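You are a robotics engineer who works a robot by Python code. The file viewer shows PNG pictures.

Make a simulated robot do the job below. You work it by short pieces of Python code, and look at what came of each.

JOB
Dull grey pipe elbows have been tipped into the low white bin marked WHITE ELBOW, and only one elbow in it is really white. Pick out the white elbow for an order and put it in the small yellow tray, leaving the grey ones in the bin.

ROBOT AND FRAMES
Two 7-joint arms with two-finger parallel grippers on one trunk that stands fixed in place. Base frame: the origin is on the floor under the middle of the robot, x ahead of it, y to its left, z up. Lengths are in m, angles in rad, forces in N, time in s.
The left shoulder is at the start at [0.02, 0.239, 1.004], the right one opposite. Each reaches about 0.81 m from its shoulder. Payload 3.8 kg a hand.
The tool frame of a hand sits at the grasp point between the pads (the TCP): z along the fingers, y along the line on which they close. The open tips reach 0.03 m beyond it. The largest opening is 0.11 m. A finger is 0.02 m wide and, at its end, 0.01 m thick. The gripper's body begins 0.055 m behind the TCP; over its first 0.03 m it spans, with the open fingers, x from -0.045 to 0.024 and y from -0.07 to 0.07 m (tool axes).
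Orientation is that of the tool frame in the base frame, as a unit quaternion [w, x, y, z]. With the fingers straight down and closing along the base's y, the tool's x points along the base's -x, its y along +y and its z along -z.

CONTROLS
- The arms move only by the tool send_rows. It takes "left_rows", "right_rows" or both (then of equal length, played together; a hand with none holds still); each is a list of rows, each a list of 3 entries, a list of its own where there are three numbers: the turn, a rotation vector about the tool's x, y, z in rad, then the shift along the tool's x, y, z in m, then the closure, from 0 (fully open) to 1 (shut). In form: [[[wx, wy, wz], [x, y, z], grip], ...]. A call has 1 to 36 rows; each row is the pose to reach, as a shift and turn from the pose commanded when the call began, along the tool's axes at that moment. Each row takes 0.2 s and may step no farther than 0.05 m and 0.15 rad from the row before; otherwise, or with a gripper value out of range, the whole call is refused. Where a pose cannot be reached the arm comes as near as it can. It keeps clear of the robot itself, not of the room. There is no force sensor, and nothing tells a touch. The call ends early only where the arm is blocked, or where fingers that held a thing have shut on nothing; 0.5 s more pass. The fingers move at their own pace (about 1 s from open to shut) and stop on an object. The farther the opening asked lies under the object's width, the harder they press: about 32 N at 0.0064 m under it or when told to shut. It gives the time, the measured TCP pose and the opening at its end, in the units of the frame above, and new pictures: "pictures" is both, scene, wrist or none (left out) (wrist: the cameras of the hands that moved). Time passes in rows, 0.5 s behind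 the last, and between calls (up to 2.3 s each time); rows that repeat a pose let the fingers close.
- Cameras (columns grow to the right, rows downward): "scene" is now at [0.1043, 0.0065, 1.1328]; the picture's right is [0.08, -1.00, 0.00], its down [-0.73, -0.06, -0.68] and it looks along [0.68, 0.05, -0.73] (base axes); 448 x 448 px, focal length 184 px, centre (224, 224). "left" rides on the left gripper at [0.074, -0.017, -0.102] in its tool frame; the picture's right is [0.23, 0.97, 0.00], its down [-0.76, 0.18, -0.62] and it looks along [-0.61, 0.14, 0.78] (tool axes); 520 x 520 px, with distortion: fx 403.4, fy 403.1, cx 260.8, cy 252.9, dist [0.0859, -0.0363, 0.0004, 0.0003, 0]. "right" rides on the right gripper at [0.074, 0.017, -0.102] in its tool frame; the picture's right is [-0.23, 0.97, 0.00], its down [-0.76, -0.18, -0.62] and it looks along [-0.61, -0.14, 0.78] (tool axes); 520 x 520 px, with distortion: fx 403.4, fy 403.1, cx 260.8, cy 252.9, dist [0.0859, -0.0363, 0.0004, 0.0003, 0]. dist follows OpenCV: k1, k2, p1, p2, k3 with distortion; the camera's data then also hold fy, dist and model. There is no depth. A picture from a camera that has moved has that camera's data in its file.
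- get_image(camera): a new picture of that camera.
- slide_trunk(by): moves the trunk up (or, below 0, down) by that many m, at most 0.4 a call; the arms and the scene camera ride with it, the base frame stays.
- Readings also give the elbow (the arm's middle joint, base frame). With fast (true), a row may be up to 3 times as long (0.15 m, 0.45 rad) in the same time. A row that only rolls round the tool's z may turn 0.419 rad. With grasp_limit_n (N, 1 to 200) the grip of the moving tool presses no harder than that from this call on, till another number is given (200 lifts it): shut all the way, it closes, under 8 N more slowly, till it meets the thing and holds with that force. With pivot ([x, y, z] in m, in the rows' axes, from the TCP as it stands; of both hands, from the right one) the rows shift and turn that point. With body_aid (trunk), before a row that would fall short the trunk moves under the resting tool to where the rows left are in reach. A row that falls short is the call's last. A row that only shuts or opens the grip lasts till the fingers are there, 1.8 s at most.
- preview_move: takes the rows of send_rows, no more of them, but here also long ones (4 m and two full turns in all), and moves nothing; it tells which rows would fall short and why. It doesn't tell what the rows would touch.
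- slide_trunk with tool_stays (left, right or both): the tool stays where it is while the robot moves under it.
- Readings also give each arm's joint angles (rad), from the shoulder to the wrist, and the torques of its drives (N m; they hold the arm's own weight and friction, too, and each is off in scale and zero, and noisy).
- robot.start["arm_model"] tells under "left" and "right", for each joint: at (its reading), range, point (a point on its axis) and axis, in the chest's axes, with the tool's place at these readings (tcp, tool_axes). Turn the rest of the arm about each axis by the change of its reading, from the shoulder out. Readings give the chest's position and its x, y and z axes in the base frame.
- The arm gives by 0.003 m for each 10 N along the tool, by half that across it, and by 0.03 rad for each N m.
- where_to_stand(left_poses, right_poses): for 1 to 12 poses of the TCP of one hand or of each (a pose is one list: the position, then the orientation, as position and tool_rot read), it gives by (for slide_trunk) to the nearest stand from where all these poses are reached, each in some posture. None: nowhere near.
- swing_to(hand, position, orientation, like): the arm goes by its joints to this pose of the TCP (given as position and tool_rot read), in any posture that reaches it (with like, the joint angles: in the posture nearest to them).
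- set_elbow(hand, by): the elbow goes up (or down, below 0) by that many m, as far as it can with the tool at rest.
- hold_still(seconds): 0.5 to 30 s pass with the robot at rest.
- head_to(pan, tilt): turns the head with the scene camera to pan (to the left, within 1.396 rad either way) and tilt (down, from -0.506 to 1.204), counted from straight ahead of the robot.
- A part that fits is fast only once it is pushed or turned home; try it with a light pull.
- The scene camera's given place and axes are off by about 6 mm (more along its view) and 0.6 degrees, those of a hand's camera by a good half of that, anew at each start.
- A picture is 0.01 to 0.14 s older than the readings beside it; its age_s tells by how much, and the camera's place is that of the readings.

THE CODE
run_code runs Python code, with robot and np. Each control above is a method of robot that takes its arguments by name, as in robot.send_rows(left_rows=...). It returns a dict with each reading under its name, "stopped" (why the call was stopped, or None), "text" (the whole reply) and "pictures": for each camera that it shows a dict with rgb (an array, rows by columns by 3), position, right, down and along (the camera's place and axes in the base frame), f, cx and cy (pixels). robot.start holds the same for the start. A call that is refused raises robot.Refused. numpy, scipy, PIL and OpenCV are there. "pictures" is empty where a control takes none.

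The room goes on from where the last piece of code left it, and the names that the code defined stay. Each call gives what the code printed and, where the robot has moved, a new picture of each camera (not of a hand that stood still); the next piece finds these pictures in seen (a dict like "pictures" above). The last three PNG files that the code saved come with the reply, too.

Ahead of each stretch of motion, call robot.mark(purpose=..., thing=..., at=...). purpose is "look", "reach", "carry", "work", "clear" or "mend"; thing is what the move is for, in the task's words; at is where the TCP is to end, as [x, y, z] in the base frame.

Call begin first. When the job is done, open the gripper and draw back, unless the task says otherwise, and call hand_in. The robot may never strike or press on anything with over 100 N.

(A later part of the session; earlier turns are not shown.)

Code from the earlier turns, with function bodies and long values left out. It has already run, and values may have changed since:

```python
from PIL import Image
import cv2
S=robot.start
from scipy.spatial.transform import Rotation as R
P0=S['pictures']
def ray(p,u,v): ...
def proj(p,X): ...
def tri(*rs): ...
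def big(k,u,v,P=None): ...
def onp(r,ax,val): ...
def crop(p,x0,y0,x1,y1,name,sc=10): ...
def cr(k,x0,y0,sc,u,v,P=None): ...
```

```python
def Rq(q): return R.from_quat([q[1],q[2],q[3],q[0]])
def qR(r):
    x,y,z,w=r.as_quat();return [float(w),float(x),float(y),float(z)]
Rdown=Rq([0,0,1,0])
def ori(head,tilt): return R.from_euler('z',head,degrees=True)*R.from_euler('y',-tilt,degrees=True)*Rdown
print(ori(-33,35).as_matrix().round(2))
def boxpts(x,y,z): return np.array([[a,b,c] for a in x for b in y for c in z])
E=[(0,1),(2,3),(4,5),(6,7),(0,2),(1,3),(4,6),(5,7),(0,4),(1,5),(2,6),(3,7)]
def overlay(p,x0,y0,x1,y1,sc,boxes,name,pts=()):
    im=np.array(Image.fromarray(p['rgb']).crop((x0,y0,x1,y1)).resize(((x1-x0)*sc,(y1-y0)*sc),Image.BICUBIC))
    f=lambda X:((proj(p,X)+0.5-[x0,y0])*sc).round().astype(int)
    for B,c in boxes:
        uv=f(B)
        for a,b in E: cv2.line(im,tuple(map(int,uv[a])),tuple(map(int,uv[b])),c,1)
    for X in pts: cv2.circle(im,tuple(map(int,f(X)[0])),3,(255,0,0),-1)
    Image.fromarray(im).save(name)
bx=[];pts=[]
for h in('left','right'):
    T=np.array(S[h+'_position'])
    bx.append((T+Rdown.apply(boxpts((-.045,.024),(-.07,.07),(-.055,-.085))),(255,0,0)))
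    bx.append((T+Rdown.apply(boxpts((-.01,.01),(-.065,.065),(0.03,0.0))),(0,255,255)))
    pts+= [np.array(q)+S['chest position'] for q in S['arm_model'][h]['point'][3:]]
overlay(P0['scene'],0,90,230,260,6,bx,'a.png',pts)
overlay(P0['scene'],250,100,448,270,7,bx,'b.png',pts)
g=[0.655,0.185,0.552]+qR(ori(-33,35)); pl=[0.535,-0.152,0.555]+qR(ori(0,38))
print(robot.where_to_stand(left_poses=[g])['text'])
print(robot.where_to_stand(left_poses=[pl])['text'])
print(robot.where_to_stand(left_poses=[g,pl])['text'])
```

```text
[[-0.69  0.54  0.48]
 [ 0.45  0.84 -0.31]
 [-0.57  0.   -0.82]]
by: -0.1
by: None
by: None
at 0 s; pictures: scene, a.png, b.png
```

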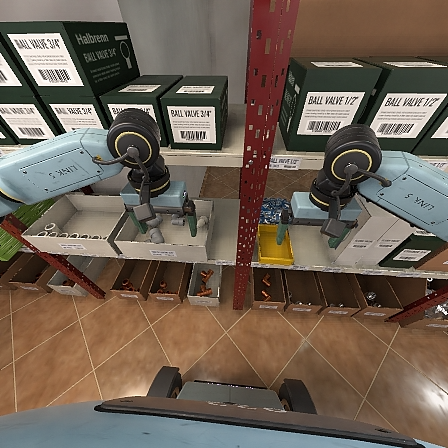

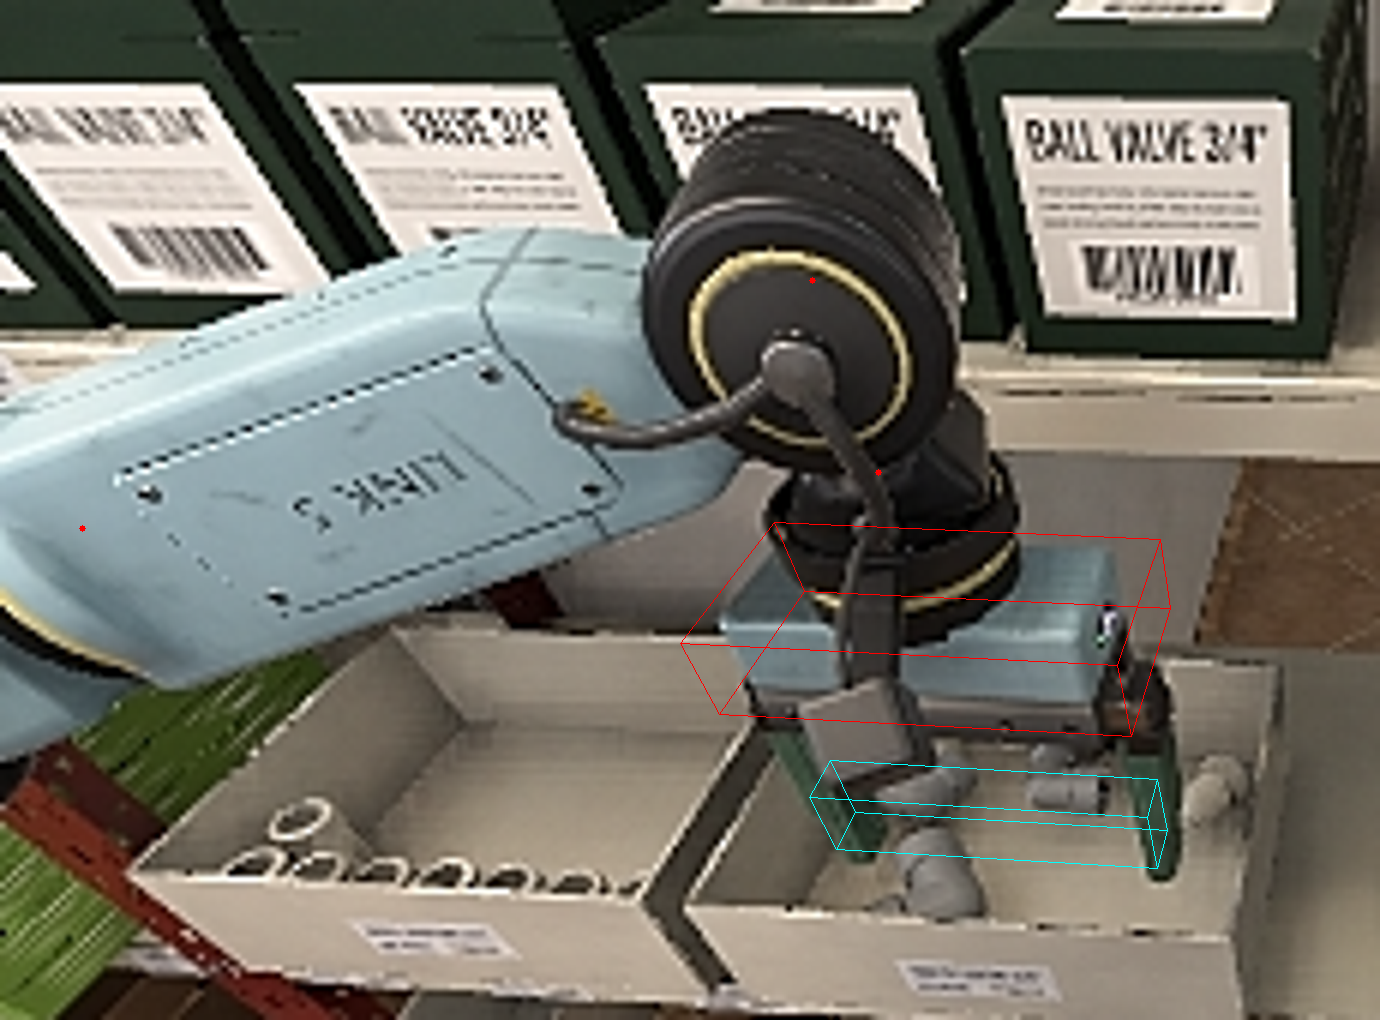

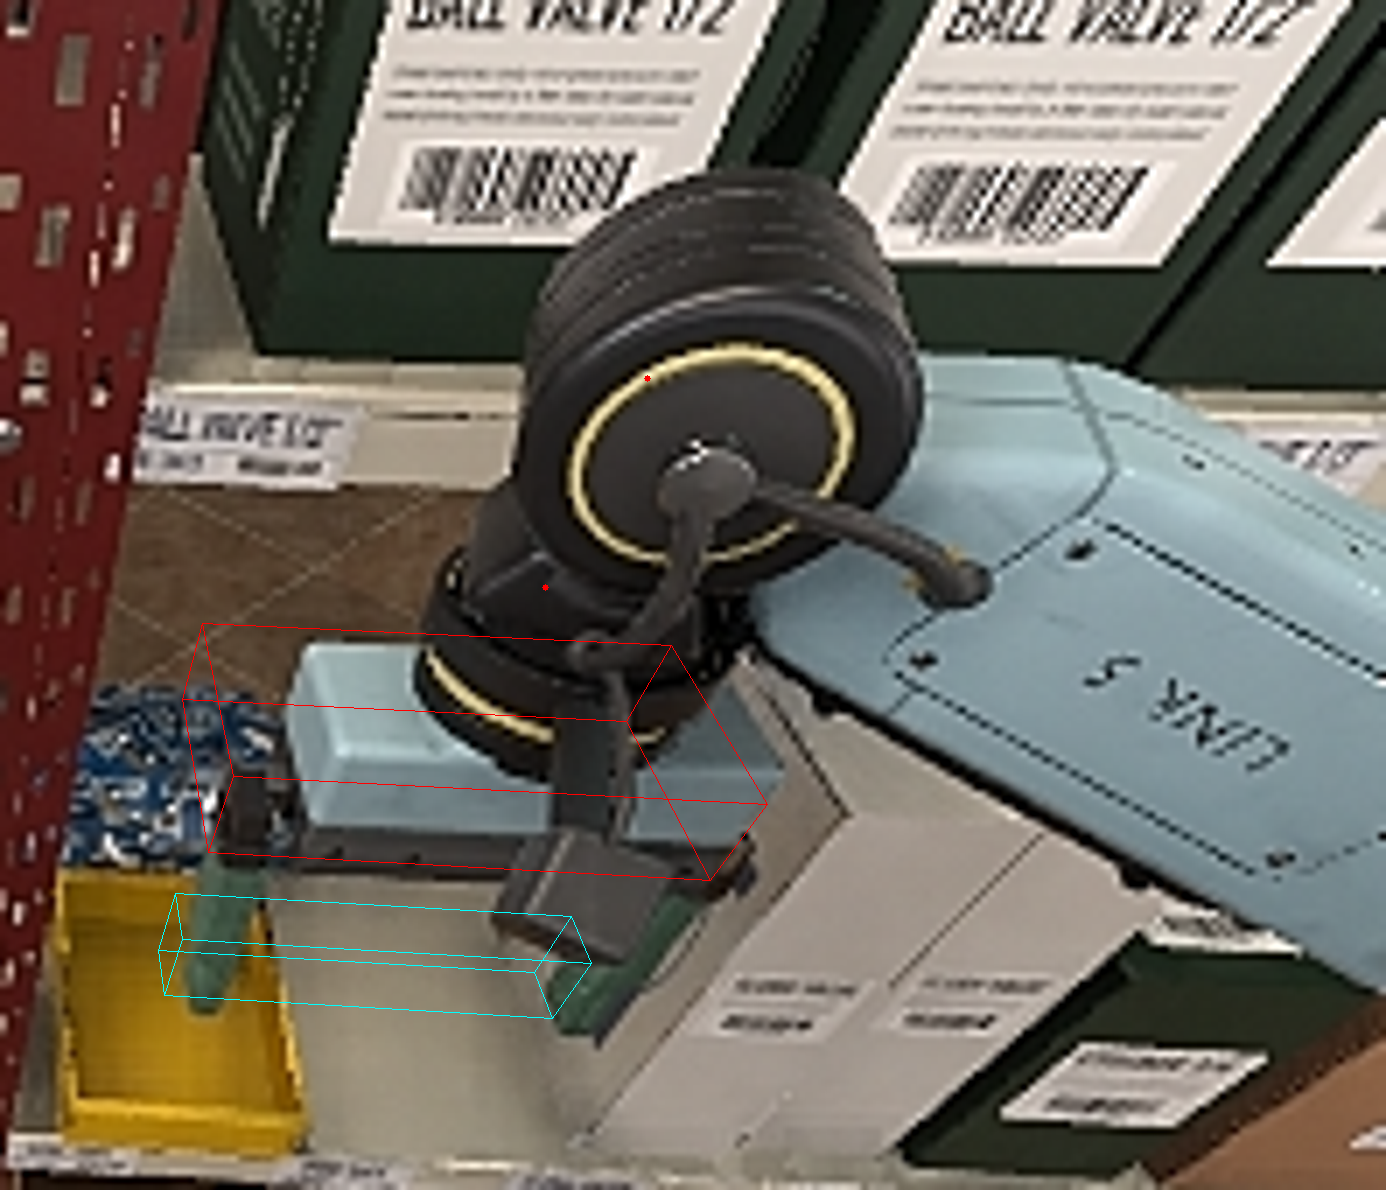

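```python
from scipy.optimize import least_squares
AM=S['arm_model']
def fk(h,q,cz):
    m=AM[h];Rm=np.eye(3);t=np.zeros(3);pts=[];axs=[]
    for i in range(7):
        p=np.array(m['point'][i]);a=np.array(m['axis'][i])
        pts.append(Rm@p+t);axs.append(Rm@a)
        Ri=R.from_rotvec(a*(q[i]-m['at'][i])).as_matrix()
        t=Rm@(p-Ri@p)+t;Rm=Rm@Ri
    c=np.array([0,0,cz])
    return Rm@np.array(m['tcp'])+t+c,R.from_matrix(Rm@np.array(m['tool_axes']).T),np.array(pts)+c,np.array(axs)
def ik(h,p,r,cz,q0,w=0.002):
    lo,hi=np.array(AM[h]['range']).T
    def f(q):
        a,b,_,_=fk(h,q,cz);return np.r_[a-p,0.2*(b*r.inv()).as_rotvec(),w*(q-q0)]
    s=least_squares(f,np.clip(q0,lo+1e-3,hi-1e-3),bounds=(lo,hi));return s.x,np.linalg.norm(s.fun[:6])
q0=np.array(AM['left']['at'])
for p,hd,tl in [([0.655,0.185,0.552],-33,35),([0.535,-0.152,0.555],0,38),([0.525,-0.145,0.56],-15,45),([0.525,-0.15,0.56],-30,45)]:
    q,e=ik('left',np.array(p),ori(hd,tl),0.903,q0);print(q.round(2),round(e,4),fk('left',q,0.903)[2][[3,5]].round(3))
for p in ([0.53,-0.15,0.56],[0.52,-0.135,0.56]):
  for tl in (30,40,50):
    print(p,tl,[(hd,robot.where_to_stand(left_poses=[p+qR(ori(hd,tl))])['by']) for hd in (0,-10,-20,-30,-45)])
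```

```text
[ 1.41  0.46 -1.98  1.05 -1.58  0.46 -3.  ] 0.0122 [[0.315 0.358 0.843]
 [0.552 0.235 0.707]]
[ 1.2  -0.33 -1.74  0.82 -2.5   1.15 -1.68] 0.0001 [[ 0.293  0.106  0.79 ]
 [ 0.418 -0.152  0.705]]
[ 1.16 -0.14 -1.71  1.15 -2.72  1.07 -1.75] 0.0001 [[ 0.307  0.165  0.773]
 [ 0.395 -0.11   0.694]]
[ 1.13 -0.06 -1.65  1.2  -2.67  0.89 -2.03] 0.0 [[ 0.309  0.19   0.765]
 [ 0.409 -0.083  0.694]]
[0.53, -0.15, 0.56] 30 [(0, None), (-10, None), (-20, None), (-30, None), (-45, -0.1)]
[0.53, -0.15, 0.56] 40 [(0, None), (-10, None), (-20, None), (-30, None), (-45, -0.1)]
[0.53, -0.15, 0.56] 50 [(0, None), (-10, None), (-20, None), (-30, None), (-45, -0.1)]
[0.52, -0.135, 0.56] 30 [(0, None), (-10, None), (-20, None), (-30, None), (-45, -0.1)]
[0.52, -0.135, 0.56] 40 [(0, None), (-10, None), (-20, 0.0), (-30, 0.0), (-45, -0.1)]
[0.52, -0.135, 0.56] 50 [(0, None), (-10, None), (-20, 0.0), (-30, 0.0), (-45, -0.1)]
at 0 s; pictures: scene
```

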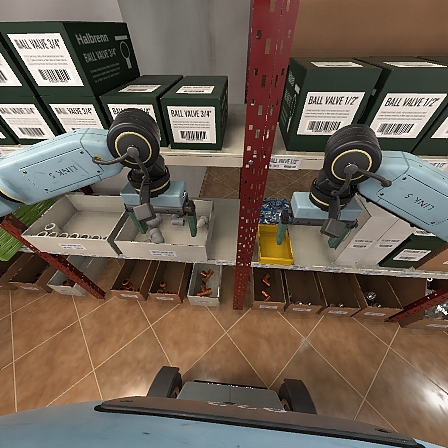

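```python
robot.mark(purpose="reach",thing="white elbow",at=[0.386,0.1675,0.728])
r=robot.slide_trunk(by=-0.1);print(r['text'])
```

```text
time_s: 1.8
left_position: [0.3873, 0.1668, 0.7276]
left_tool_rot: [0.0, 0.0, 1.0, 0.0]
left_finger_gap: 0.1101
left_joint angles: [1.335, 0.74, -1.243, 2.044, -1.651, 1.798, -1.874]
left_joint torques: [12.84, 0.49, 6.6, 0.57, -0.21, -0.15, -0.03]
left_elbow: [0.2714, 0.4345, 0.8516]
right_position: [0.3932, -0.1545, 0.709]
right_tool_rot: [0.0, 0.0, 1.0, 0.0]
right_finger_gap: 0.1099
right_joint angles: [1.152, 0.651, -1.077, 2.016, -1.784, 1.911, -1.894]
right_joint torques: [9.1, 1.01, 3.51, 1.72, 0.07, -0.05, -0.07]
right_elbow: [0.2759, -0.4151, 0.8058]
trunk travel left (down, up): [-0.001, 0.569]
chest position: [-0.0001, 0.0003, 0.9038]
chest axes: [[1.0, 0.0, 0.0], [0.0, 1.0, 0.0], [0.0, 0.0, 1.0]]
head pan, tilt: [0.077, 0.822]
at 2 s; pictures: scene, right, left
```

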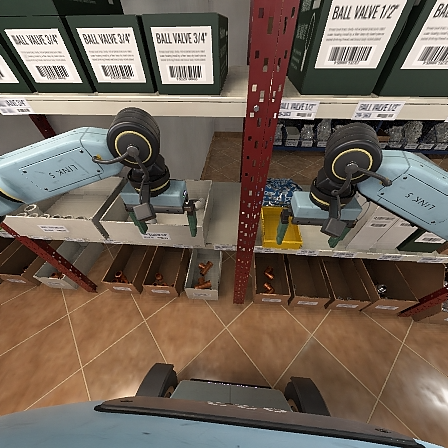

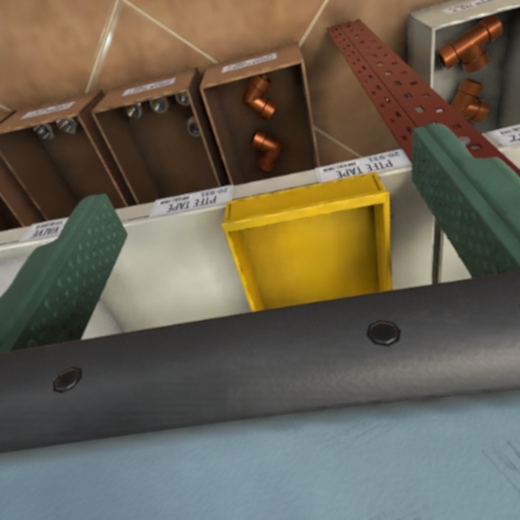

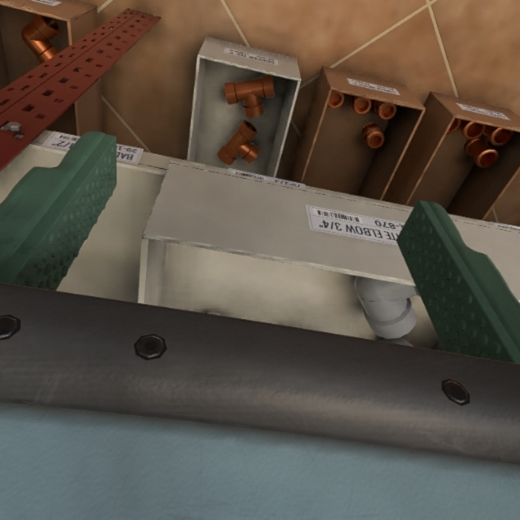

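```python
P1=dict(seen)
print('bin corner',tri(big('left',461,438),ray(P1['left'],142,236)))
print('tray',tri(big('right',622,442),ray(P1['right'],222,224)),tri(big('right',974,366),ray(P1['right'],389,192)))
print('upper lip',onp(ray(P1['scene'],224,115),0,0.49),onp(ray(P1['scene'],224,99),0,0.49),tri(ray(P1['scene'],224,115),big('scene',700,520)))
from scipy.interpolate import PchipInterpolator,CubicSpline
cmd={h:(np.array(r[h+'_position']),Rq(r[h+'_tool_rot'])) for h in('left','right')}
def path(W,n,ease=True):
    # W rows: x,y,z,head,tilt,grip
    W=np.array(W,float)
    d=np.linalg.norm(np.diff(W[:,:3],axis=0),axis=1)+0.08*np.radians(np.linalg.norm(np.diff(W[:,3:5],axis=0),axis=1))+1e-6
    s=np.r_[0,np.cumsum(d)];s/=s[-1]
    t=np.arange(1,n+1)/n
    if ease: t=0.4*t+0.6*(3*t**2-2*t**3)
    return PchipInterpolator(s,W)(t)
def rows(h,Pth):
    p0,r0=cmd[h]
    return [[(r0.inv()*ori(w[3],w[4])).as_rotvec().tolist(),r0.inv().apply(w[:3]-p0).tolist(),float(np.clip(w[5],0,1))] for w in Pth]
OB={'upright':([.483,-.068,0],[.53,0.0,2]),'upper':([.487,-1,.91],[.9,1,1.2]),'shelf':([.487,-1,.48],[.9,1,.518]),
 'binF':([.481,.107,.5],[.489,.445,.609]),'binR':([.481,.107,.5],[.73,.114,.609]),'binB':([.721,.107,.5],[.73,.445,.609]),'binL':([.481,.438,.5],[.73,.445,.609]),
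 'trF':([.479,-.207,.5],[.487,-.084,.562]),'trL':([.479,-.09,.5],[.65,-.084,.562]),'trR':([.479,-.207,.5],[.65,-.201,.562]),'biggrey':([.52,.28,.5],[.63,.39,.575])}
def grid(x,y,z,n=7): return np.array(np.meshgrid(np.linspace(*x,n),np.linspace(*y,n),np.linspace(*z,n))).reshape(3,-1).T
def dist(X,o):
    lo,hi=map(np.array,OB[o]);return np.linalg.norm(np.maximum(0,np.maximum(lo-X,X-hi)),axis=1).min()
def check(Pth,q):
    for w in Pth:
        ro=ori(w[3],w[4]);q,e=ik('left',w[:3],ro,0.9038,q);_,_,pt,ax=fk('left',q,0.9038)
        g=0.055*(1-w[5])
        parts={'body':(w[:3]+ro.apply(np.r_[grid((-.045,.026),(-.058,.058),(-.055,-.1),9),grid((-.015,.015),(-g-.018,g+.018),(-.04,-.075))]),0),
         'fing':(w[:3]+ro.apply(np.r_[grid((-.01,.01),(g,g+.012),(.03,-.05)),grid((-.01,.01),(-g,-g-.012),(.03,-.05))]),0),
         'cam':(w[:3]+ro.apply([[.083,-.019,-.114]]),0.028),'wrist':(pt[5:6],0.052),
         'hand':(np.linspace(pt[5],w[:3]+ro.apply([0,0,-.1]),6),.04),'fore':(np.linspace(pt[3],pt[5],15),0.05)}
        L=sorted((round(dist(X,o)-rad,3),k,o) for k,(X,rad) in parts.items() for o in OB)[:3]
        print(w[:5].round(3),q.round(2),round(e,3),[(float(a),b,c) for a,b,c in L])
    return q
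np.set_printoptions(suppress=True,linewidth=200)
gopen=1-0.086/0.11
PL=path([[*cmd['left'][0],0,0,0],[0.47,0.185,0.68,-10,22,0.1],[0.56,0.198,0.66,-24,33,0.2],[0.632,0.198,0.63,-32,34,gopen]],14)
PR=path([[*cmd['right'][0],0,0,0],[0.33,-0.40,0.709,0,0,0]],14)
qa=check(PL,np.array(r['left_joint angles']))
PD=path([PL[-1],[0.66,0.182,0.553,-32,34,gopen]],5)
qb=check(PD,qa)
print(robot.preview_move(left_rows=rows('left',np.r_[PL,PD]),right_rows=rows('right',np.r_[PR,[PR[-1]]*5]))['text'])
```

```text
bin corner (array([0.4733, 0.1118, 0.6285]), [0.0, 0.0])
tray (array([ 0.4762, -0.2028,  0.5654]), [0.0008, 0.0008]) (array([ 0.4727, -0.0847,  0.5731]), [0.001, 0.001])
upper lip [0.49   0.0364 0.9185] [0.49   0.0364 0.9441] (array([0.4706, 0.0354, 0.9242]), [0.0005, 0.0005])
[ 0.394  0.169  0.722 -0.716  2.58 ] [ 1.33  0.75 -1.25  2.05 -1.71  1.77 -1.9 ] 0.0 [(0.049, 'wrist', 'upper'), (0.051, 'fore', 'upper'), (0.061, 'hand', 'upper')]
[ 0.405  0.171  0.714 -1.843  6.11 ] [ 1.31  0.76 -1.27  2.06 -1.78  1.73 -1.93] 0.0 [(0.05, 'wrist', 'upper'), (0.052, 'fore', 'upper'), (0.062, 'hand', 'upper')]
[ 0.419  0.175  0.705 -3.411 10.258] [ 1.3   0.78 -1.28  2.06 -1.87  1.67 -1.98] 0.0 [(0.052, 'wrist', 'upper'), (0.054, 'fore', 'upper'), (0.064, 'hand', 'upper')]
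[ 0.435  0.178  0.695 -5.429 14.666] [ 1.28  0.8  -1.3   2.05 -1.96  1.6  -2.04] 0.0 [(0.053, 'wrist', 'upper'), (0.055, 'fore', 'upper'), (0.064, 'fing', 'binF')]
[ 0.454  0.182  0.686 -7.866 18.966] [ 1.26  0.81 -1.31  2.03 -2.04  1.52 -2.11] 0.0 [(0.049, 'fing', 'binF'), (0.052, 'wrist', 'upper'), (0.054, 'fore', 'upper')]
[  0.475   0.186   0.678 -10.673  22.834] [ 1.24  0.82 -1.32  1.99 -2.1   1.43 -2.19] 0.0 [(0.038, 'fing', 'binF'), (0.042, 'fing', 'binR'), (0.05, 'wrist', 'upper')]
[  0.498   0.19    0.673 -14.231  26.633] [ 1.22  0.83 -1.33  1.94 -2.14  1.32 -2.29] 0.0 [(0.033, 'fing', 'binF'), (0.037, 'fing', 'binR'), (0.046, 'wrist', 'upper')]
[  0.522   0.195   0.669 -18.229  30.023] [ 1.21  0.83 -1.32  1.86 -2.15  1.21 -2.41] 0.0 [(0.035, 'fing', 'binF'), (0.037, 'fing', 'binR'), (0.043, 'wrist', 'upper')]
[  0.546   0.197   0.664 -22.005  32.328] [ 1.2   0.82 -1.32  1.77 -2.13  1.12 -2.54] 0.0 [(0.037, 'fing', 'binR'), (0.041, 'wrist', 'upper'), (0.043, 'fore', 'upper')]
[  0.568   0.198   0.657 -25.042  33.194] [ 1.2   0.78 -1.32  1.66 -2.08  1.05 -2.67] 0.0 [(0.035, 'fing', 'binR'), (0.042, 'wrist', 'upper'), (0.044, 'fore', 'upper')]
[  0.589   0.198   0.65  -27.517  33.609] [ 1.2   0.74 -1.32  1.55 -2.03  1.   -2.79] 0.0 [(0.031, 'fing', 'binR'), (0.05, 'wrist', 'upper'), (0.052, 'fore', 'upper')]
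[  0.607   0.198   0.642 -29.508  33.861] [ 1.2   0.69 -1.32  1.44 -1.98  0.97 -2.9 ] 0.0 [(0.027, 'fing', 'binR'), (0.053, 'cam', 'binF'), (0.054, 'fing', 'biggrey')]
[  0.622   0.198   0.635 -31.004  33.975] [ 1.2   0.65 -1.31  1.34 -1.94  0.94 -3.  ] 0.0 [(0.025, 'fing', 'binR'), (0.047, 'cam', 'binF'), (0.05, 'fing', 'binB')]
[  0.632   0.198   0.63  -32.     34.   ] [ 1.44  0.63 -1.72  1.27 -1.69  0.73 -3.  ] 0.0 [(0.024, 'fing', 'binR'), (0.039, 'fing', 'binB'), (0.044, 'cam', 'binF')]
[  0.636   0.196   0.619 -32.     34.   ] [ 1.51  0.59 -1.89  1.23 -1.59  0.63 -3.  ] 0.001 [(0.022, 'fing', 'binR'), (0.035, 'cam', 'binF'), (0.035, 'fing', 'binB')]
[  0.642   0.192   0.601 -32.     34.   ] [ 1.49  0.55 -1.93  1.18 -1.57  0.58 -3.  ] 0.004 [(0.018, 'fing', 'binR'), (0.023, 'cam', 'binF'), (0.028, 'fing', 'binB')]
[  0.65    0.188   0.582 -32.     34.   ] [ 1.46  0.5  -1.95  1.11 -1.57  0.54 -3.  ] 0.007 [(0.014, 'fing', 'binR'), (0.015, 'cam', 'binF'), (0.021, 'fing', 'binB')]
[  0.656   0.184   0.564 -32.     34.   ] [ 1.43  0.46 -1.96  1.05 -1.57  0.51 -3.  ] 0.01 [(0.01, 'fing', 'binR'), (0.015, 'fing', 'binB'), (0.016, 'fing', 'shelf')]
[  0.66    0.182   0.553 -32.     34.   ] [ 1.41  0.43 -1.97  1.01 -1.57  0.49 -3.  ] 0.012 [(0.005, 'fing', 'shelf'), (0.008, 'fing', 'binR'), (0.011, 'fing', 'binB')]
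left hand would fall short: row 15, 16, 17, 18, 19 (row 15: joint 7 at its end (1 is at the shoulder); short by 0.003 m and 0.0 rad; another posture of the arm reaches the last pose; with body_aid the robot looks for a place from which the rows are in reach)
at 2 s; pictures: scene
```

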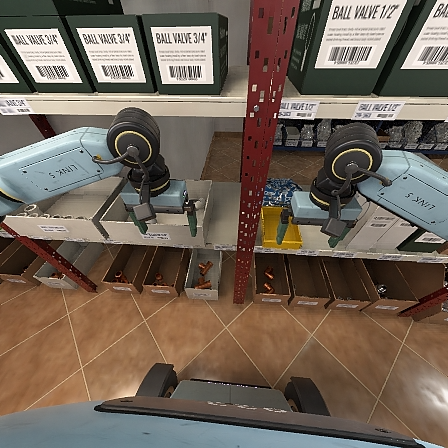

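```python
def ikfix(p,ro,q0,j,val,free7=True):
    lo,hi=np.array(AM['left']['range']).T;lo=lo.copy();hi=hi.copy()
    if free7: lo[6]=-6;hi[6]=6;lo[4]=-6;hi[4]=6
    def f(q):
        a,b,_,_=fk('left',q,0.9038);return np.r_[a-p,0.2*(b*ro.inv()).as_rotvec(),0.1*(q[j]-val)]
    s=least_squares(f,np.clip(q0,lo+1e-3,hi-1e-3),bounds=(lo,hi));return s.x,np.linalg.norm(s.fun[:6])
G=np.array([0.66,0.182,0.553])
for hd,tl in [(-32,34),(-32,25),(-32,42),(-22,34),(-15,34)]:
    print(hd,tl);q=qb.copy()
    for v in (-2.5,-2.3,-2.1,-1.8,-1.4,-1.0,-0.6,-0.2):
        q,e=ikfix(G,ori(hd,tl),q,2,v);print('  ',q.round(2),round(e,4),fk('left',q,0.9038)[2][3].round(3))
```

```text
-32 34
   [ 1.58  0.27 -2.5   0.91 -0.57  0.32 -3.59] 0.0 [0.335 0.308 0.883]
   [ 1.52  0.33 -2.3   0.91 -0.93  0.38 -3.39] 0.0 [0.33  0.324 0.868]
   [ 1.45  0.38 -2.1   0.91 -1.2   0.46 -3.29] 0.0 [0.324 0.335 0.851]
   [ 1.33  0.43 -1.8   0.91 -1.49  0.58 -3.23] 0.0 [0.315 0.346 0.824]
   [ 1.16  0.43 -1.4   0.91 -1.8   0.75 -3.25] 0.0 [0.302 0.347 0.787]
   [ 1.    0.37 -1.    0.91 -2.08  0.91 -3.33] 0.0 [0.289 0.333 0.751]
   [ 0.88  0.26 -0.6   0.91 -2.36  1.05 -3.46] 0.0 [0.278 0.305 0.72 ]
   [ 0.8   0.09 -0.2   0.91 -2.66  1.17 -3.64] 0.0 [0.272 0.262 0.702]
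-32 25
   [ 1.55  0.19 -2.5   0.74 -0.61  0.56 -3.53] 0.0 [0.339 0.284 0.874]
   [ 1.5   0.25 -2.3   0.74 -0.88  0.61 -3.43] 0.0 [0.336 0.296 0.862]
   [ 1.44  0.29 -2.1   0.74 -1.11  0.68 -3.36] 0.0 [0.332 0.306 0.849]
   [ 1.35  0.32 -1.8   0.74 -1.42  0.78 -3.31] 0.0 [0.325 0.314 0.827]
   [ 1.21  0.33 -1.4   0.74 -1.77  0.92 -3.32] 0.0 [0.316 0.315 0.797]
   [ 1.08  0.28 -1.    0.74 -2.09  1.06 -3.38] 0.0 [0.307 0.304 0.768]
   [ 0.98  0.18 -0.6   0.74 -2.42  1.17 -3.48] 0.0 [0.299 0.281 0.745]
   [ 0.92  0.05 -0.2   0.74 -2.75  1.26 -3.63] 0.0 [0.294 0.249 0.731]
-32 42
   [ 1.58  0.32 -2.5   1.   -0.25  0.13 -3.92] 0.0 [0.331 0.324 0.882]
   [ 1.51  0.39 -2.3   1.   -0.93  0.19 -3.41] 0.0 [0.325 0.341 0.865]
   [ 1.43  0.44 -2.1   1.   -1.28  0.28 -3.23] 0.0 [0.317 0.354 0.847]
   [ 1.3   0.49 -1.8   1.   -1.57  0.41 -3.17] 0.0 [0.306 0.365 0.818]
   [ 1.12  0.49 -1.4   1.   -1.83  0.58 -3.22] 0.0 [0.29  0.366 0.778]
   [ 0.94  0.43 -1.    1.   -2.06  0.75 -3.32] 0.0 [0.275 0.352 0.739]
   [ 0.8   0.31 -0.6   1.   -2.3   0.91 -3.47] 0.0 [0.262 0.32  0.704]
   [ 0.72  0.12 -0.2   1.   -2.57  1.05 -3.67] 0.0 [0.254 0.273 0.683]
-22 34
   [ 1.6   0.26 -2.5   0.98 -1.05  0.28 -2.95] 0.0 [0.336 0.306 0.889]
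   [ 1.53  0.33 -2.3   0.98 -1.34  0.37 -2.83] 0.0 [0.331 0.323 0.873]
   [ 1.46  0.38 -2.1   0.98 -1.54  0.47 -2.8 ] 0.0 [0.325 0.335 0.854]
   [ 1.33  0.43 -1.8   0.98 -1.76  0.6  -2.82] 0.0 [0.315 0.347 0.825]
   [ 1.15  0.43 -1.4   0.98 -2.01  0.77 -2.91] 0.0 [0.3   0.348 0.784]
   [ 0.98  0.37 -1.    0.98 -2.25  0.92 -3.04] 0.0 [0.286 0.333 0.745]
   [ 0.85  0.25 -0.6   0.98 -2.51  1.06 -3.21] 0.0 [0.273 0.301 0.712]
   [ 0.77  0.07 -0.2   0.98 -2.8   1.15 -3.42] 0.0 [0.265 0.255 0.692]
-15 34
   [ 1.61  0.25 -2.5   1.01 -1.37  0.31 -2.53] 0.0 [0.337 0.301 0.891]
   [ 1.54  0.32 -2.3   1.01 -1.57  0.41 -2.5 ] 0.0 [0.332 0.319 0.874]
   [ 1.46  0.37 -2.1   1.01 -1.73  0.5  -2.51] 0.0 [0.326 0.332 0.855]
   [ 1.33  0.42 -1.8   1.01 -1.92  0.64 -2.58] 0.0 [0.316 0.344 0.825]
   [ 1.15  0.42 -1.4   1.01 -2.14  0.8  -2.7 ] 0.0 [0.301 0.345 0.782]
   [ 0.97  0.36 -1.    1.01 -2.37  0.95 -2.85] 0.0 [0.285 0.33  0.742]
   [ 0.83  0.23 -0.6   1.01 -2.62  1.07 -3.04] 0.0 [0.271 0.297 0.708]
   [ 0.75  0.05 -0.2   1.01 -2.9   1.15 -3.27] 0.0 [0.262 0.248 0.688]
at 2 s; pictures: none, as the robot has not moved
```

```python
for k in('binF','binR','binB','binL'): OB[k][1][2]=0.616
OB['binF'][0][0]=0.476;OB['binF'][1][0]=0.487
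for hd,tl in [(-22,35),(-24,35),(-26,35),(-26,38),(-28,38)]:
    PL=path([[*cmd['left'][0],0,0,0],[0.47,0.18,0.685,-8,22,0.1],[0.56,0.19,0.665,hd*0.8,tl-1,0.2],[0.632,0.192,0.63,hd,tl,gopen]],14)
    PD=path([PL[-1],[0.656,0.183,0.553,hd,tl,gopen]],5)
    print(hd,tl,robot.preview_move(left_rows=rows('left',np.r_[PL,PD]),right_rows=rows('right',np.r_[PR,[PR[-1]]*5]))['text'])
```

```text
-22 35 every row is in reach
-24 35 every row is in reach
-26 35 every row is in reach
-26 38 every row is in reach
-28 38 every row is in reach
at 2 s; pictures: scene
```

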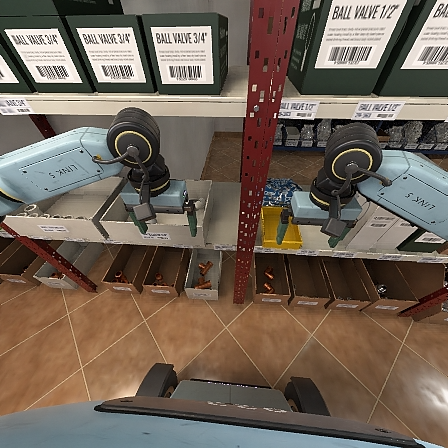

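```python
hd,tl=-25,35
PL=path([[*cmd['left'][0],0,0,0],[0.47,0.18,0.685,-8,22,0.1],[0.56,0.19,0.665,hd*0.8,tl-1,0.2],[0.632,0.192,0.625,hd,tl,gopen]],14)
def go(PL=None,PR=None,**kw):
    a={}
    if PL is not None:a['left_rows']=rows('left',PL)
    if PR is not None:a['right_rows']=rows('right',PR)
    r=robot.send_rows(**a,**kw)
    for h,Pp in(('left',PL),('right',PR)):
        if Pp is not None: cmd[h]=(np.array(Pp[-1][:3]),ori(*Pp[-1][3:5]))
    print(r['stopped']);print(r['text']);return r
robot.mark(purpose="reach",thing="white elbow",at=[0.632,0.192,0.625])
r=go(PL,PR)
```

```text
None
time_s: 5.0
left_position: [0.6306, 0.1921, 0.6243]
left_tool_rot: [0.293, 0.207, 0.931, -0.065]
left_finger_gap: 0.0879
left_joint angles: [1.196, 0.613, -1.333, 1.312, -2.037, 0.918, -2.845]
left_joint torques: [16.43, 1.36, 7.02, 2.27, -0.29, -0.64, 0.09]
left_elbow: [0.2836, 0.4013, 0.8064]
right_position: [0.3281, -0.4007, 0.7075]
right_tool_rot: [0.0, 0.0, 1.0, 0.001]
right_finger_gap: 0.1099
right_joint angles: [1.115, 1.485, -1.112, 2.147, -1.599, 1.595, -2.489]
right_joint torques: [4.71, 4.91, 3.7, 0.56, 0.09, 0.02, -0.08]
right_elbow: [0.0739, -0.5594, 0.8905]
left joints allow a turn about the tool's z of: [0.175, -6.283]
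right joints allow a turn about the tool's z of: [5.411, -0.524]
trunk travel left (down, up): [-0.001, 0.569]
chest position: [-0.0001, 0.0003, 0.9042]
chest axes: [[1.0, 0.0, 0.0], [0.0, 1.0, 0.0001], [0.0, -0.0001, 1.0]]
head pan, tilt: [0.077, 0.822]
at 5 s; pictures: scene, right, left
```

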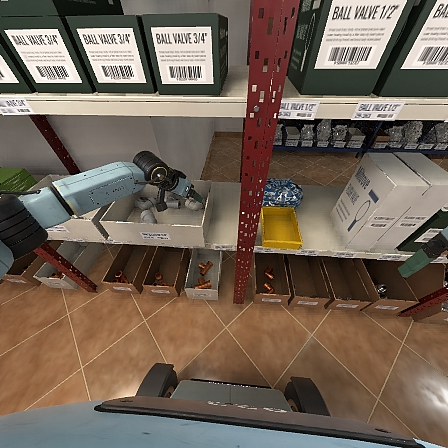

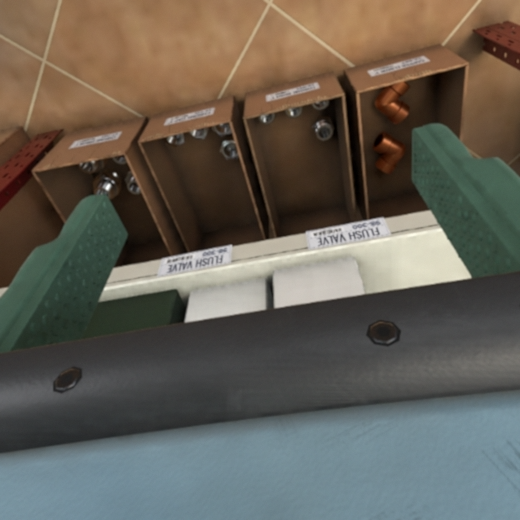

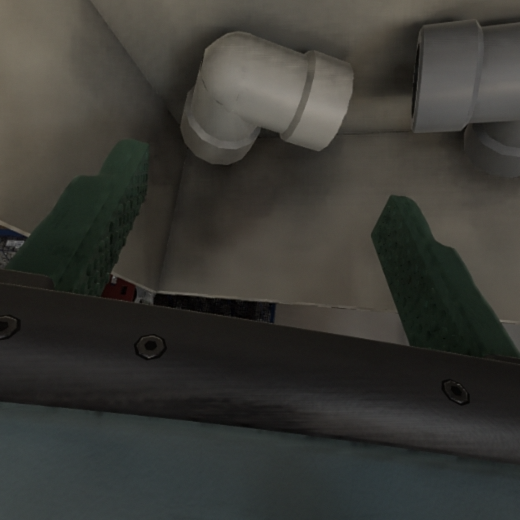

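```python
P2=dict(seen)
pb=dict(P2['left']);pb['rgb']=np.clip(P2['left']['rgb']*1.8,0,255).astype(np.uint8)
crop(pb,150,0,450,200,'a.png',5)
crop(P2['scene'],90,130,330,270,'b.png',6)
for p in ([0.53,-0.146,0.56],):
  for tl in (30,35,40,50):
    print(p,tl,[(hd,robot.where_to_stand(left_poses=[p+qR(ori(hd,tl))])['by']) for hd in (5,0,-10,-20)])
print('back right floor corner',tri(ray(P2['left'],184,131),big('left',462,780)),onp(ray(P2['left'],184,131),2,0.518),onp(ray(P2['left'],380,132),2,0.518),onp(ray(P2['left'],90,0),2,0.518))
print('rim',onp(ray(P2['left'],157,291),0,0.724),onp(ray(P2['left'],380,309),0,0.724))
```

```text
[0.53, -0.146, 0.56] 30 [(5, None), (0, None), (-10, 0.0), (-20, 0.0)]
[0.53, -0.146, 0.56] 35 [(5, None), (0, 0.0), (-10, 0.0), (-20, 0.0)]
[0.53, -0.146, 0.56] 40 [(5, 0.0), (0, 0.0), (-10, 0.0), (-20, 0.0)]
[0.53, -0.146, 0.56] 50 [(5, 0.0), (0, 0.0), (-10, 0.0), (-20, 0.0)]
back right floor corner (array([0.7011, 0.1165, 0.5385]), [0.0027, 0.0027]) [0.7256 0.0997 0.518 ] [0.734  0.2246 0.518 ] [0.6305 0.0986 0.518 ]
rim [0.724  0.1054 0.6271] [0.724  0.2294 0.6268]
at 5 s; pictures: scene, a.png, b.png
```

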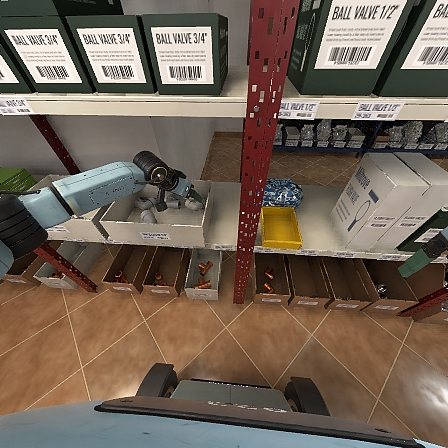

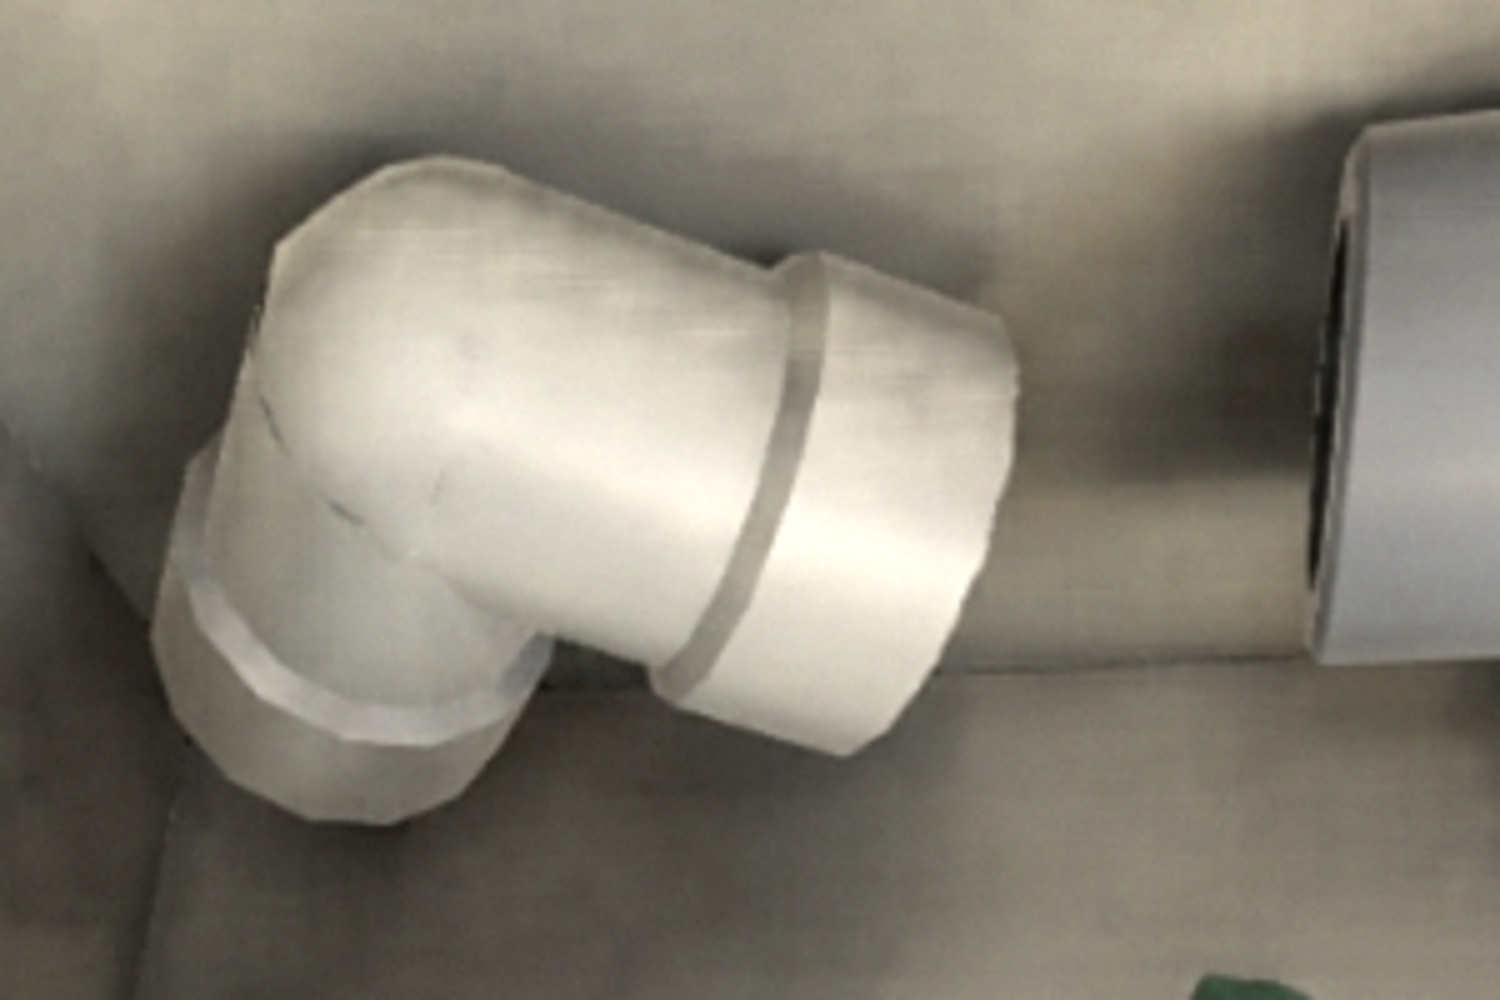

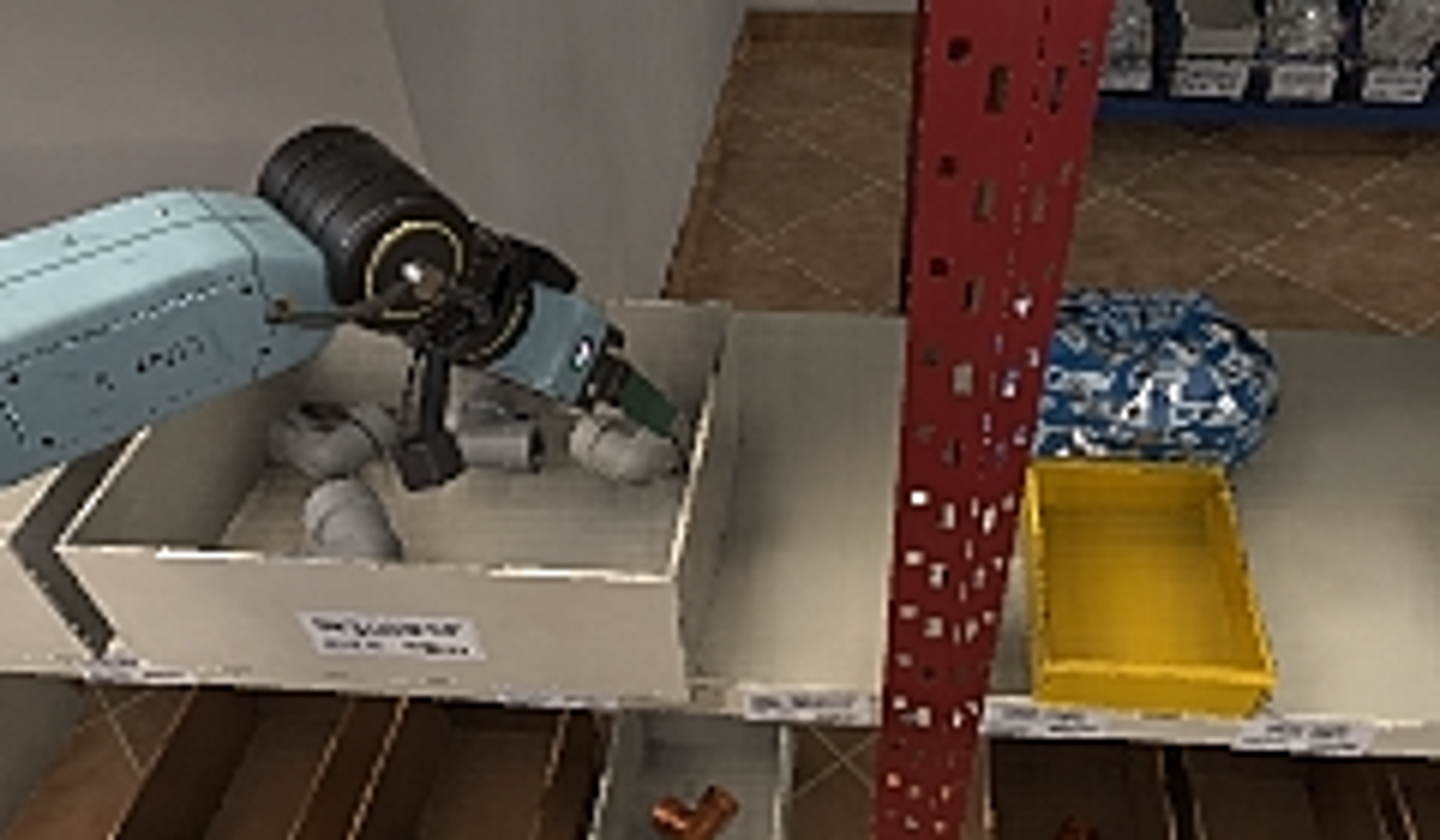

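```python
def cyl(X,c,a,s0,s1,rad):
    s=(X-c)@a;rr=np.linalg.norm(X-c-s[...,None]*a,axis=-1)
    d1=rr-rad;d2=np.maximum(s0-s,s-s1)
    return np.minimum(np.maximum(d1,d2),0)+np.hypot(np.maximum(d1,0),np.maximum(d2,0))
def sdf(X,m):
    c=m[:3];th,L,rb,rc,cl,dz=m[3:9]
    d=np.linalg.norm(X-c,axis=-1)-rb
    for t in(th,th+np.pi/2):
        a=np.array([np.cos(t),np.sin(t),dz]);a/=np.linalg.norm(a)
        d=np.minimum(d,np.minimum(cyl(X,c,a,0,L,rb),cyl(X,c,a,L-cl,L,rc)))
    return d
s2=[(440,155),(500,166),(630,217),(765,266),(822,251),(910,282),(1000,317),(1018,370),(1010,470),(982,570),(935,675),(890,730),(843,756),(760,732),(680,706),(650,680),(600,648),(548,665),(510,730),(455,797),(390,824),(310,820),(230,778),(172,712),(152,640),(170,550),(187,462),(235,390),(273,250),(330,205),(390,167)]
s0=[(560,265),(620,280),(690,335),(752,362),(815,408),(831,450),(812,520),(760,580),(705,606),(660,590),(608,552),(580,515),(530,515),(490,570),(430,607),(370,590),(315,530),(292,460),(310,415),(365,372),(440,335),(500,285)]
rs=[cr('left',150,0,5,*uv,P=P2) for uv in s2]+[cr('left',150,220,8,*uv) for uv in s0]
O=np.array([a for a,b in rs]);D=np.array([b for a,b in rs])
t0=((np.array([0.66,0.18,0.545])-O)*D).sum(1)
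X=O[:,None]+D[:,None]*(t0[:,None]+np.linspace(-.08,.08,801))[...,None]
wt=np.r_[np.ones(len(s2)),0.5*np.ones(len(s0))]
def res(m):
    X2=X.copy();X2[len(s2):]+=m[9]*np.array([0.3,0.9,0.3])
    return np.r_[wt*sdf(X2,m).min(1),0.01*m[8]]
s=least_squares(res,[0.645,0.172,0.54,-0.54,0.048,0.017,0.02,0.015,0,0],diff_step=None)
m=s.x;print(m.round(4),np.degrees(m[3]),np.abs(s.fun).max(),s.fun.std())
# bin lines
for z in (0.52,0.525,0.53,0.535):
    print(z,'near',onp(ray(P2['left'],90,0),2,z),onp(ray(P2['left'],179,123),2,z),onp(ray(P2['left'],270,137),2,z),onp(ray(P2['left'],400,131),2,z),'far',onp(cr('left',150,220,8,850,648),2,z))
print('rim',tri(ray(P2['left'],157,291),big('left',422,822)),[onp(ray(P2['left'],2,222),2,z) for z in (.615,.625,.63)],[onp(ray(P2['left'],157,291),2,z) for z in (.615,.625,.63)])
print('grey end',[onp(cr('left',150,0,5,*uv,P=P2),2,m[2]) for uv in[(1330,395)]],tri(cr('left',150,0,5,1330,395,P=P2),cr('left',150,220,8,965,490)))
```

```text
[ 0.6372  0.1687  0.5459 -0.5844  0.0486  0.0075  0.1433  0.0001 -0.0581  0.0023] -33.481841391430045 0.001536325776826939 0.00023382673236216068
0.52 near [0.629  0.1003 0.52  ] [0.7144 0.1018 0.52  ] [0.732  0.1575 0.52  ] [0.731  0.2357 0.52  ] far [0.7187 0.2356 0.52  ]
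0.525 near [0.6252 0.1046 0.525 ] [0.7077 0.106  0.525 ] [0.7247 0.1598 0.525 ] [0.7237 0.2353 0.525 ] far [0.7138 0.2345 0.525 ]
0.53 near [0.6213 0.1089 0.53  ] [0.701  0.1102 0.53  ] [0.7174 0.1622 0.53  ] [0.7164 0.235  0.53  ] far [0.7089 0.2335 0.53  ]
0.535 near [0.6175 0.1131 0.535 ] [0.6943 0.1144 0.535 ] [0.71   0.1645 0.535 ] [0.7091 0.2347 0.535 ] far [0.7039 0.2324 0.535 ]
rim (array([0.6591, 0.1241, 0.6293]), [0.0186, 0.0186]) [array([0.6535, 0.0637, 0.615 ]), array([0.6273, 0.0946, 0.625 ]), array([0.6142, 0.1101, 0.63  ])] [array([0.7865, 0.0691, 0.615 ]), array([0.735, 0.099, 0.625]), array([0.7092, 0.114 , 0.63  ])]
grey end [array([0.6588, 0.2372, 0.5459])] (array([0.6377, 0.2358, 0.5642]), [0.0003, 0.0003])
at 5 s; pictures: none, as the robot has not moved
```

```python
s=least_squares(res,[0.635,0.172,0.55,-0.54,0.046,0.016,0.019,0.014,0,0],bounds=([.6,.1,.5,-1,.03,.012,.015,.008,-.02,-.006],[.7,.2,.6,0,.06,.02,.023,.02,.1,.006]),x_scale=[1,1,1,20,1,1,1,1,20,1])
m=s.x;print(m.round(4),np.degrees(m[3]),np.abs(s.fun).max(),s.fun.std())
def elbow_pts(m):
    out=[];c=m[:3];th,L,rb,rc,cl,dz=m[3:9]
    for t in(th,th+np.pi/2):
        a=np.array([np.cos(t),np.sin(t),dz]);a/=np.linalg.norm(a);u=np.array([-np.sin(t),np.cos(t),0]);v=np.cross(a,u)
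        for s_,ra in((0,rb),(L-cl,rc),(L,rc)):
            out+=[c+s_*a+ra*(np.cos(k)*u+np.sin(k)*v) for k in np.linspace(0,6.28,40)]
    return np.array(out)
overlay(pb,150,0,450,200,4,[],'a.png',elbow_pts(m))
overlay(P0['left'],150,220,330,340,6,[],'b.png',elbow_pts(m))
# fingers as seen vs model
T=np.array(r['left_position']);ro=Rq(r['left_tool_rot']);g=r['left_finger_gap']/2
overlay(pb,0,0,520,400,3,[(T+ro.apply(boxpts((-.01,.01),(sg*g,sg*(g+.01)),(0.03,0.0))),(255,0,0)) for sg in(1,-1)],'c.png')
```

```text
[ 0.6348  0.1726  0.5598 -0.5651  0.0398  0.0151  0.0174  0.0148 -0.0189  0.0021] -32.37772872638566 0.0015273830157906182 0.0005444537922777896
at 5 s; pictures: a.png, b.png, c.png
```

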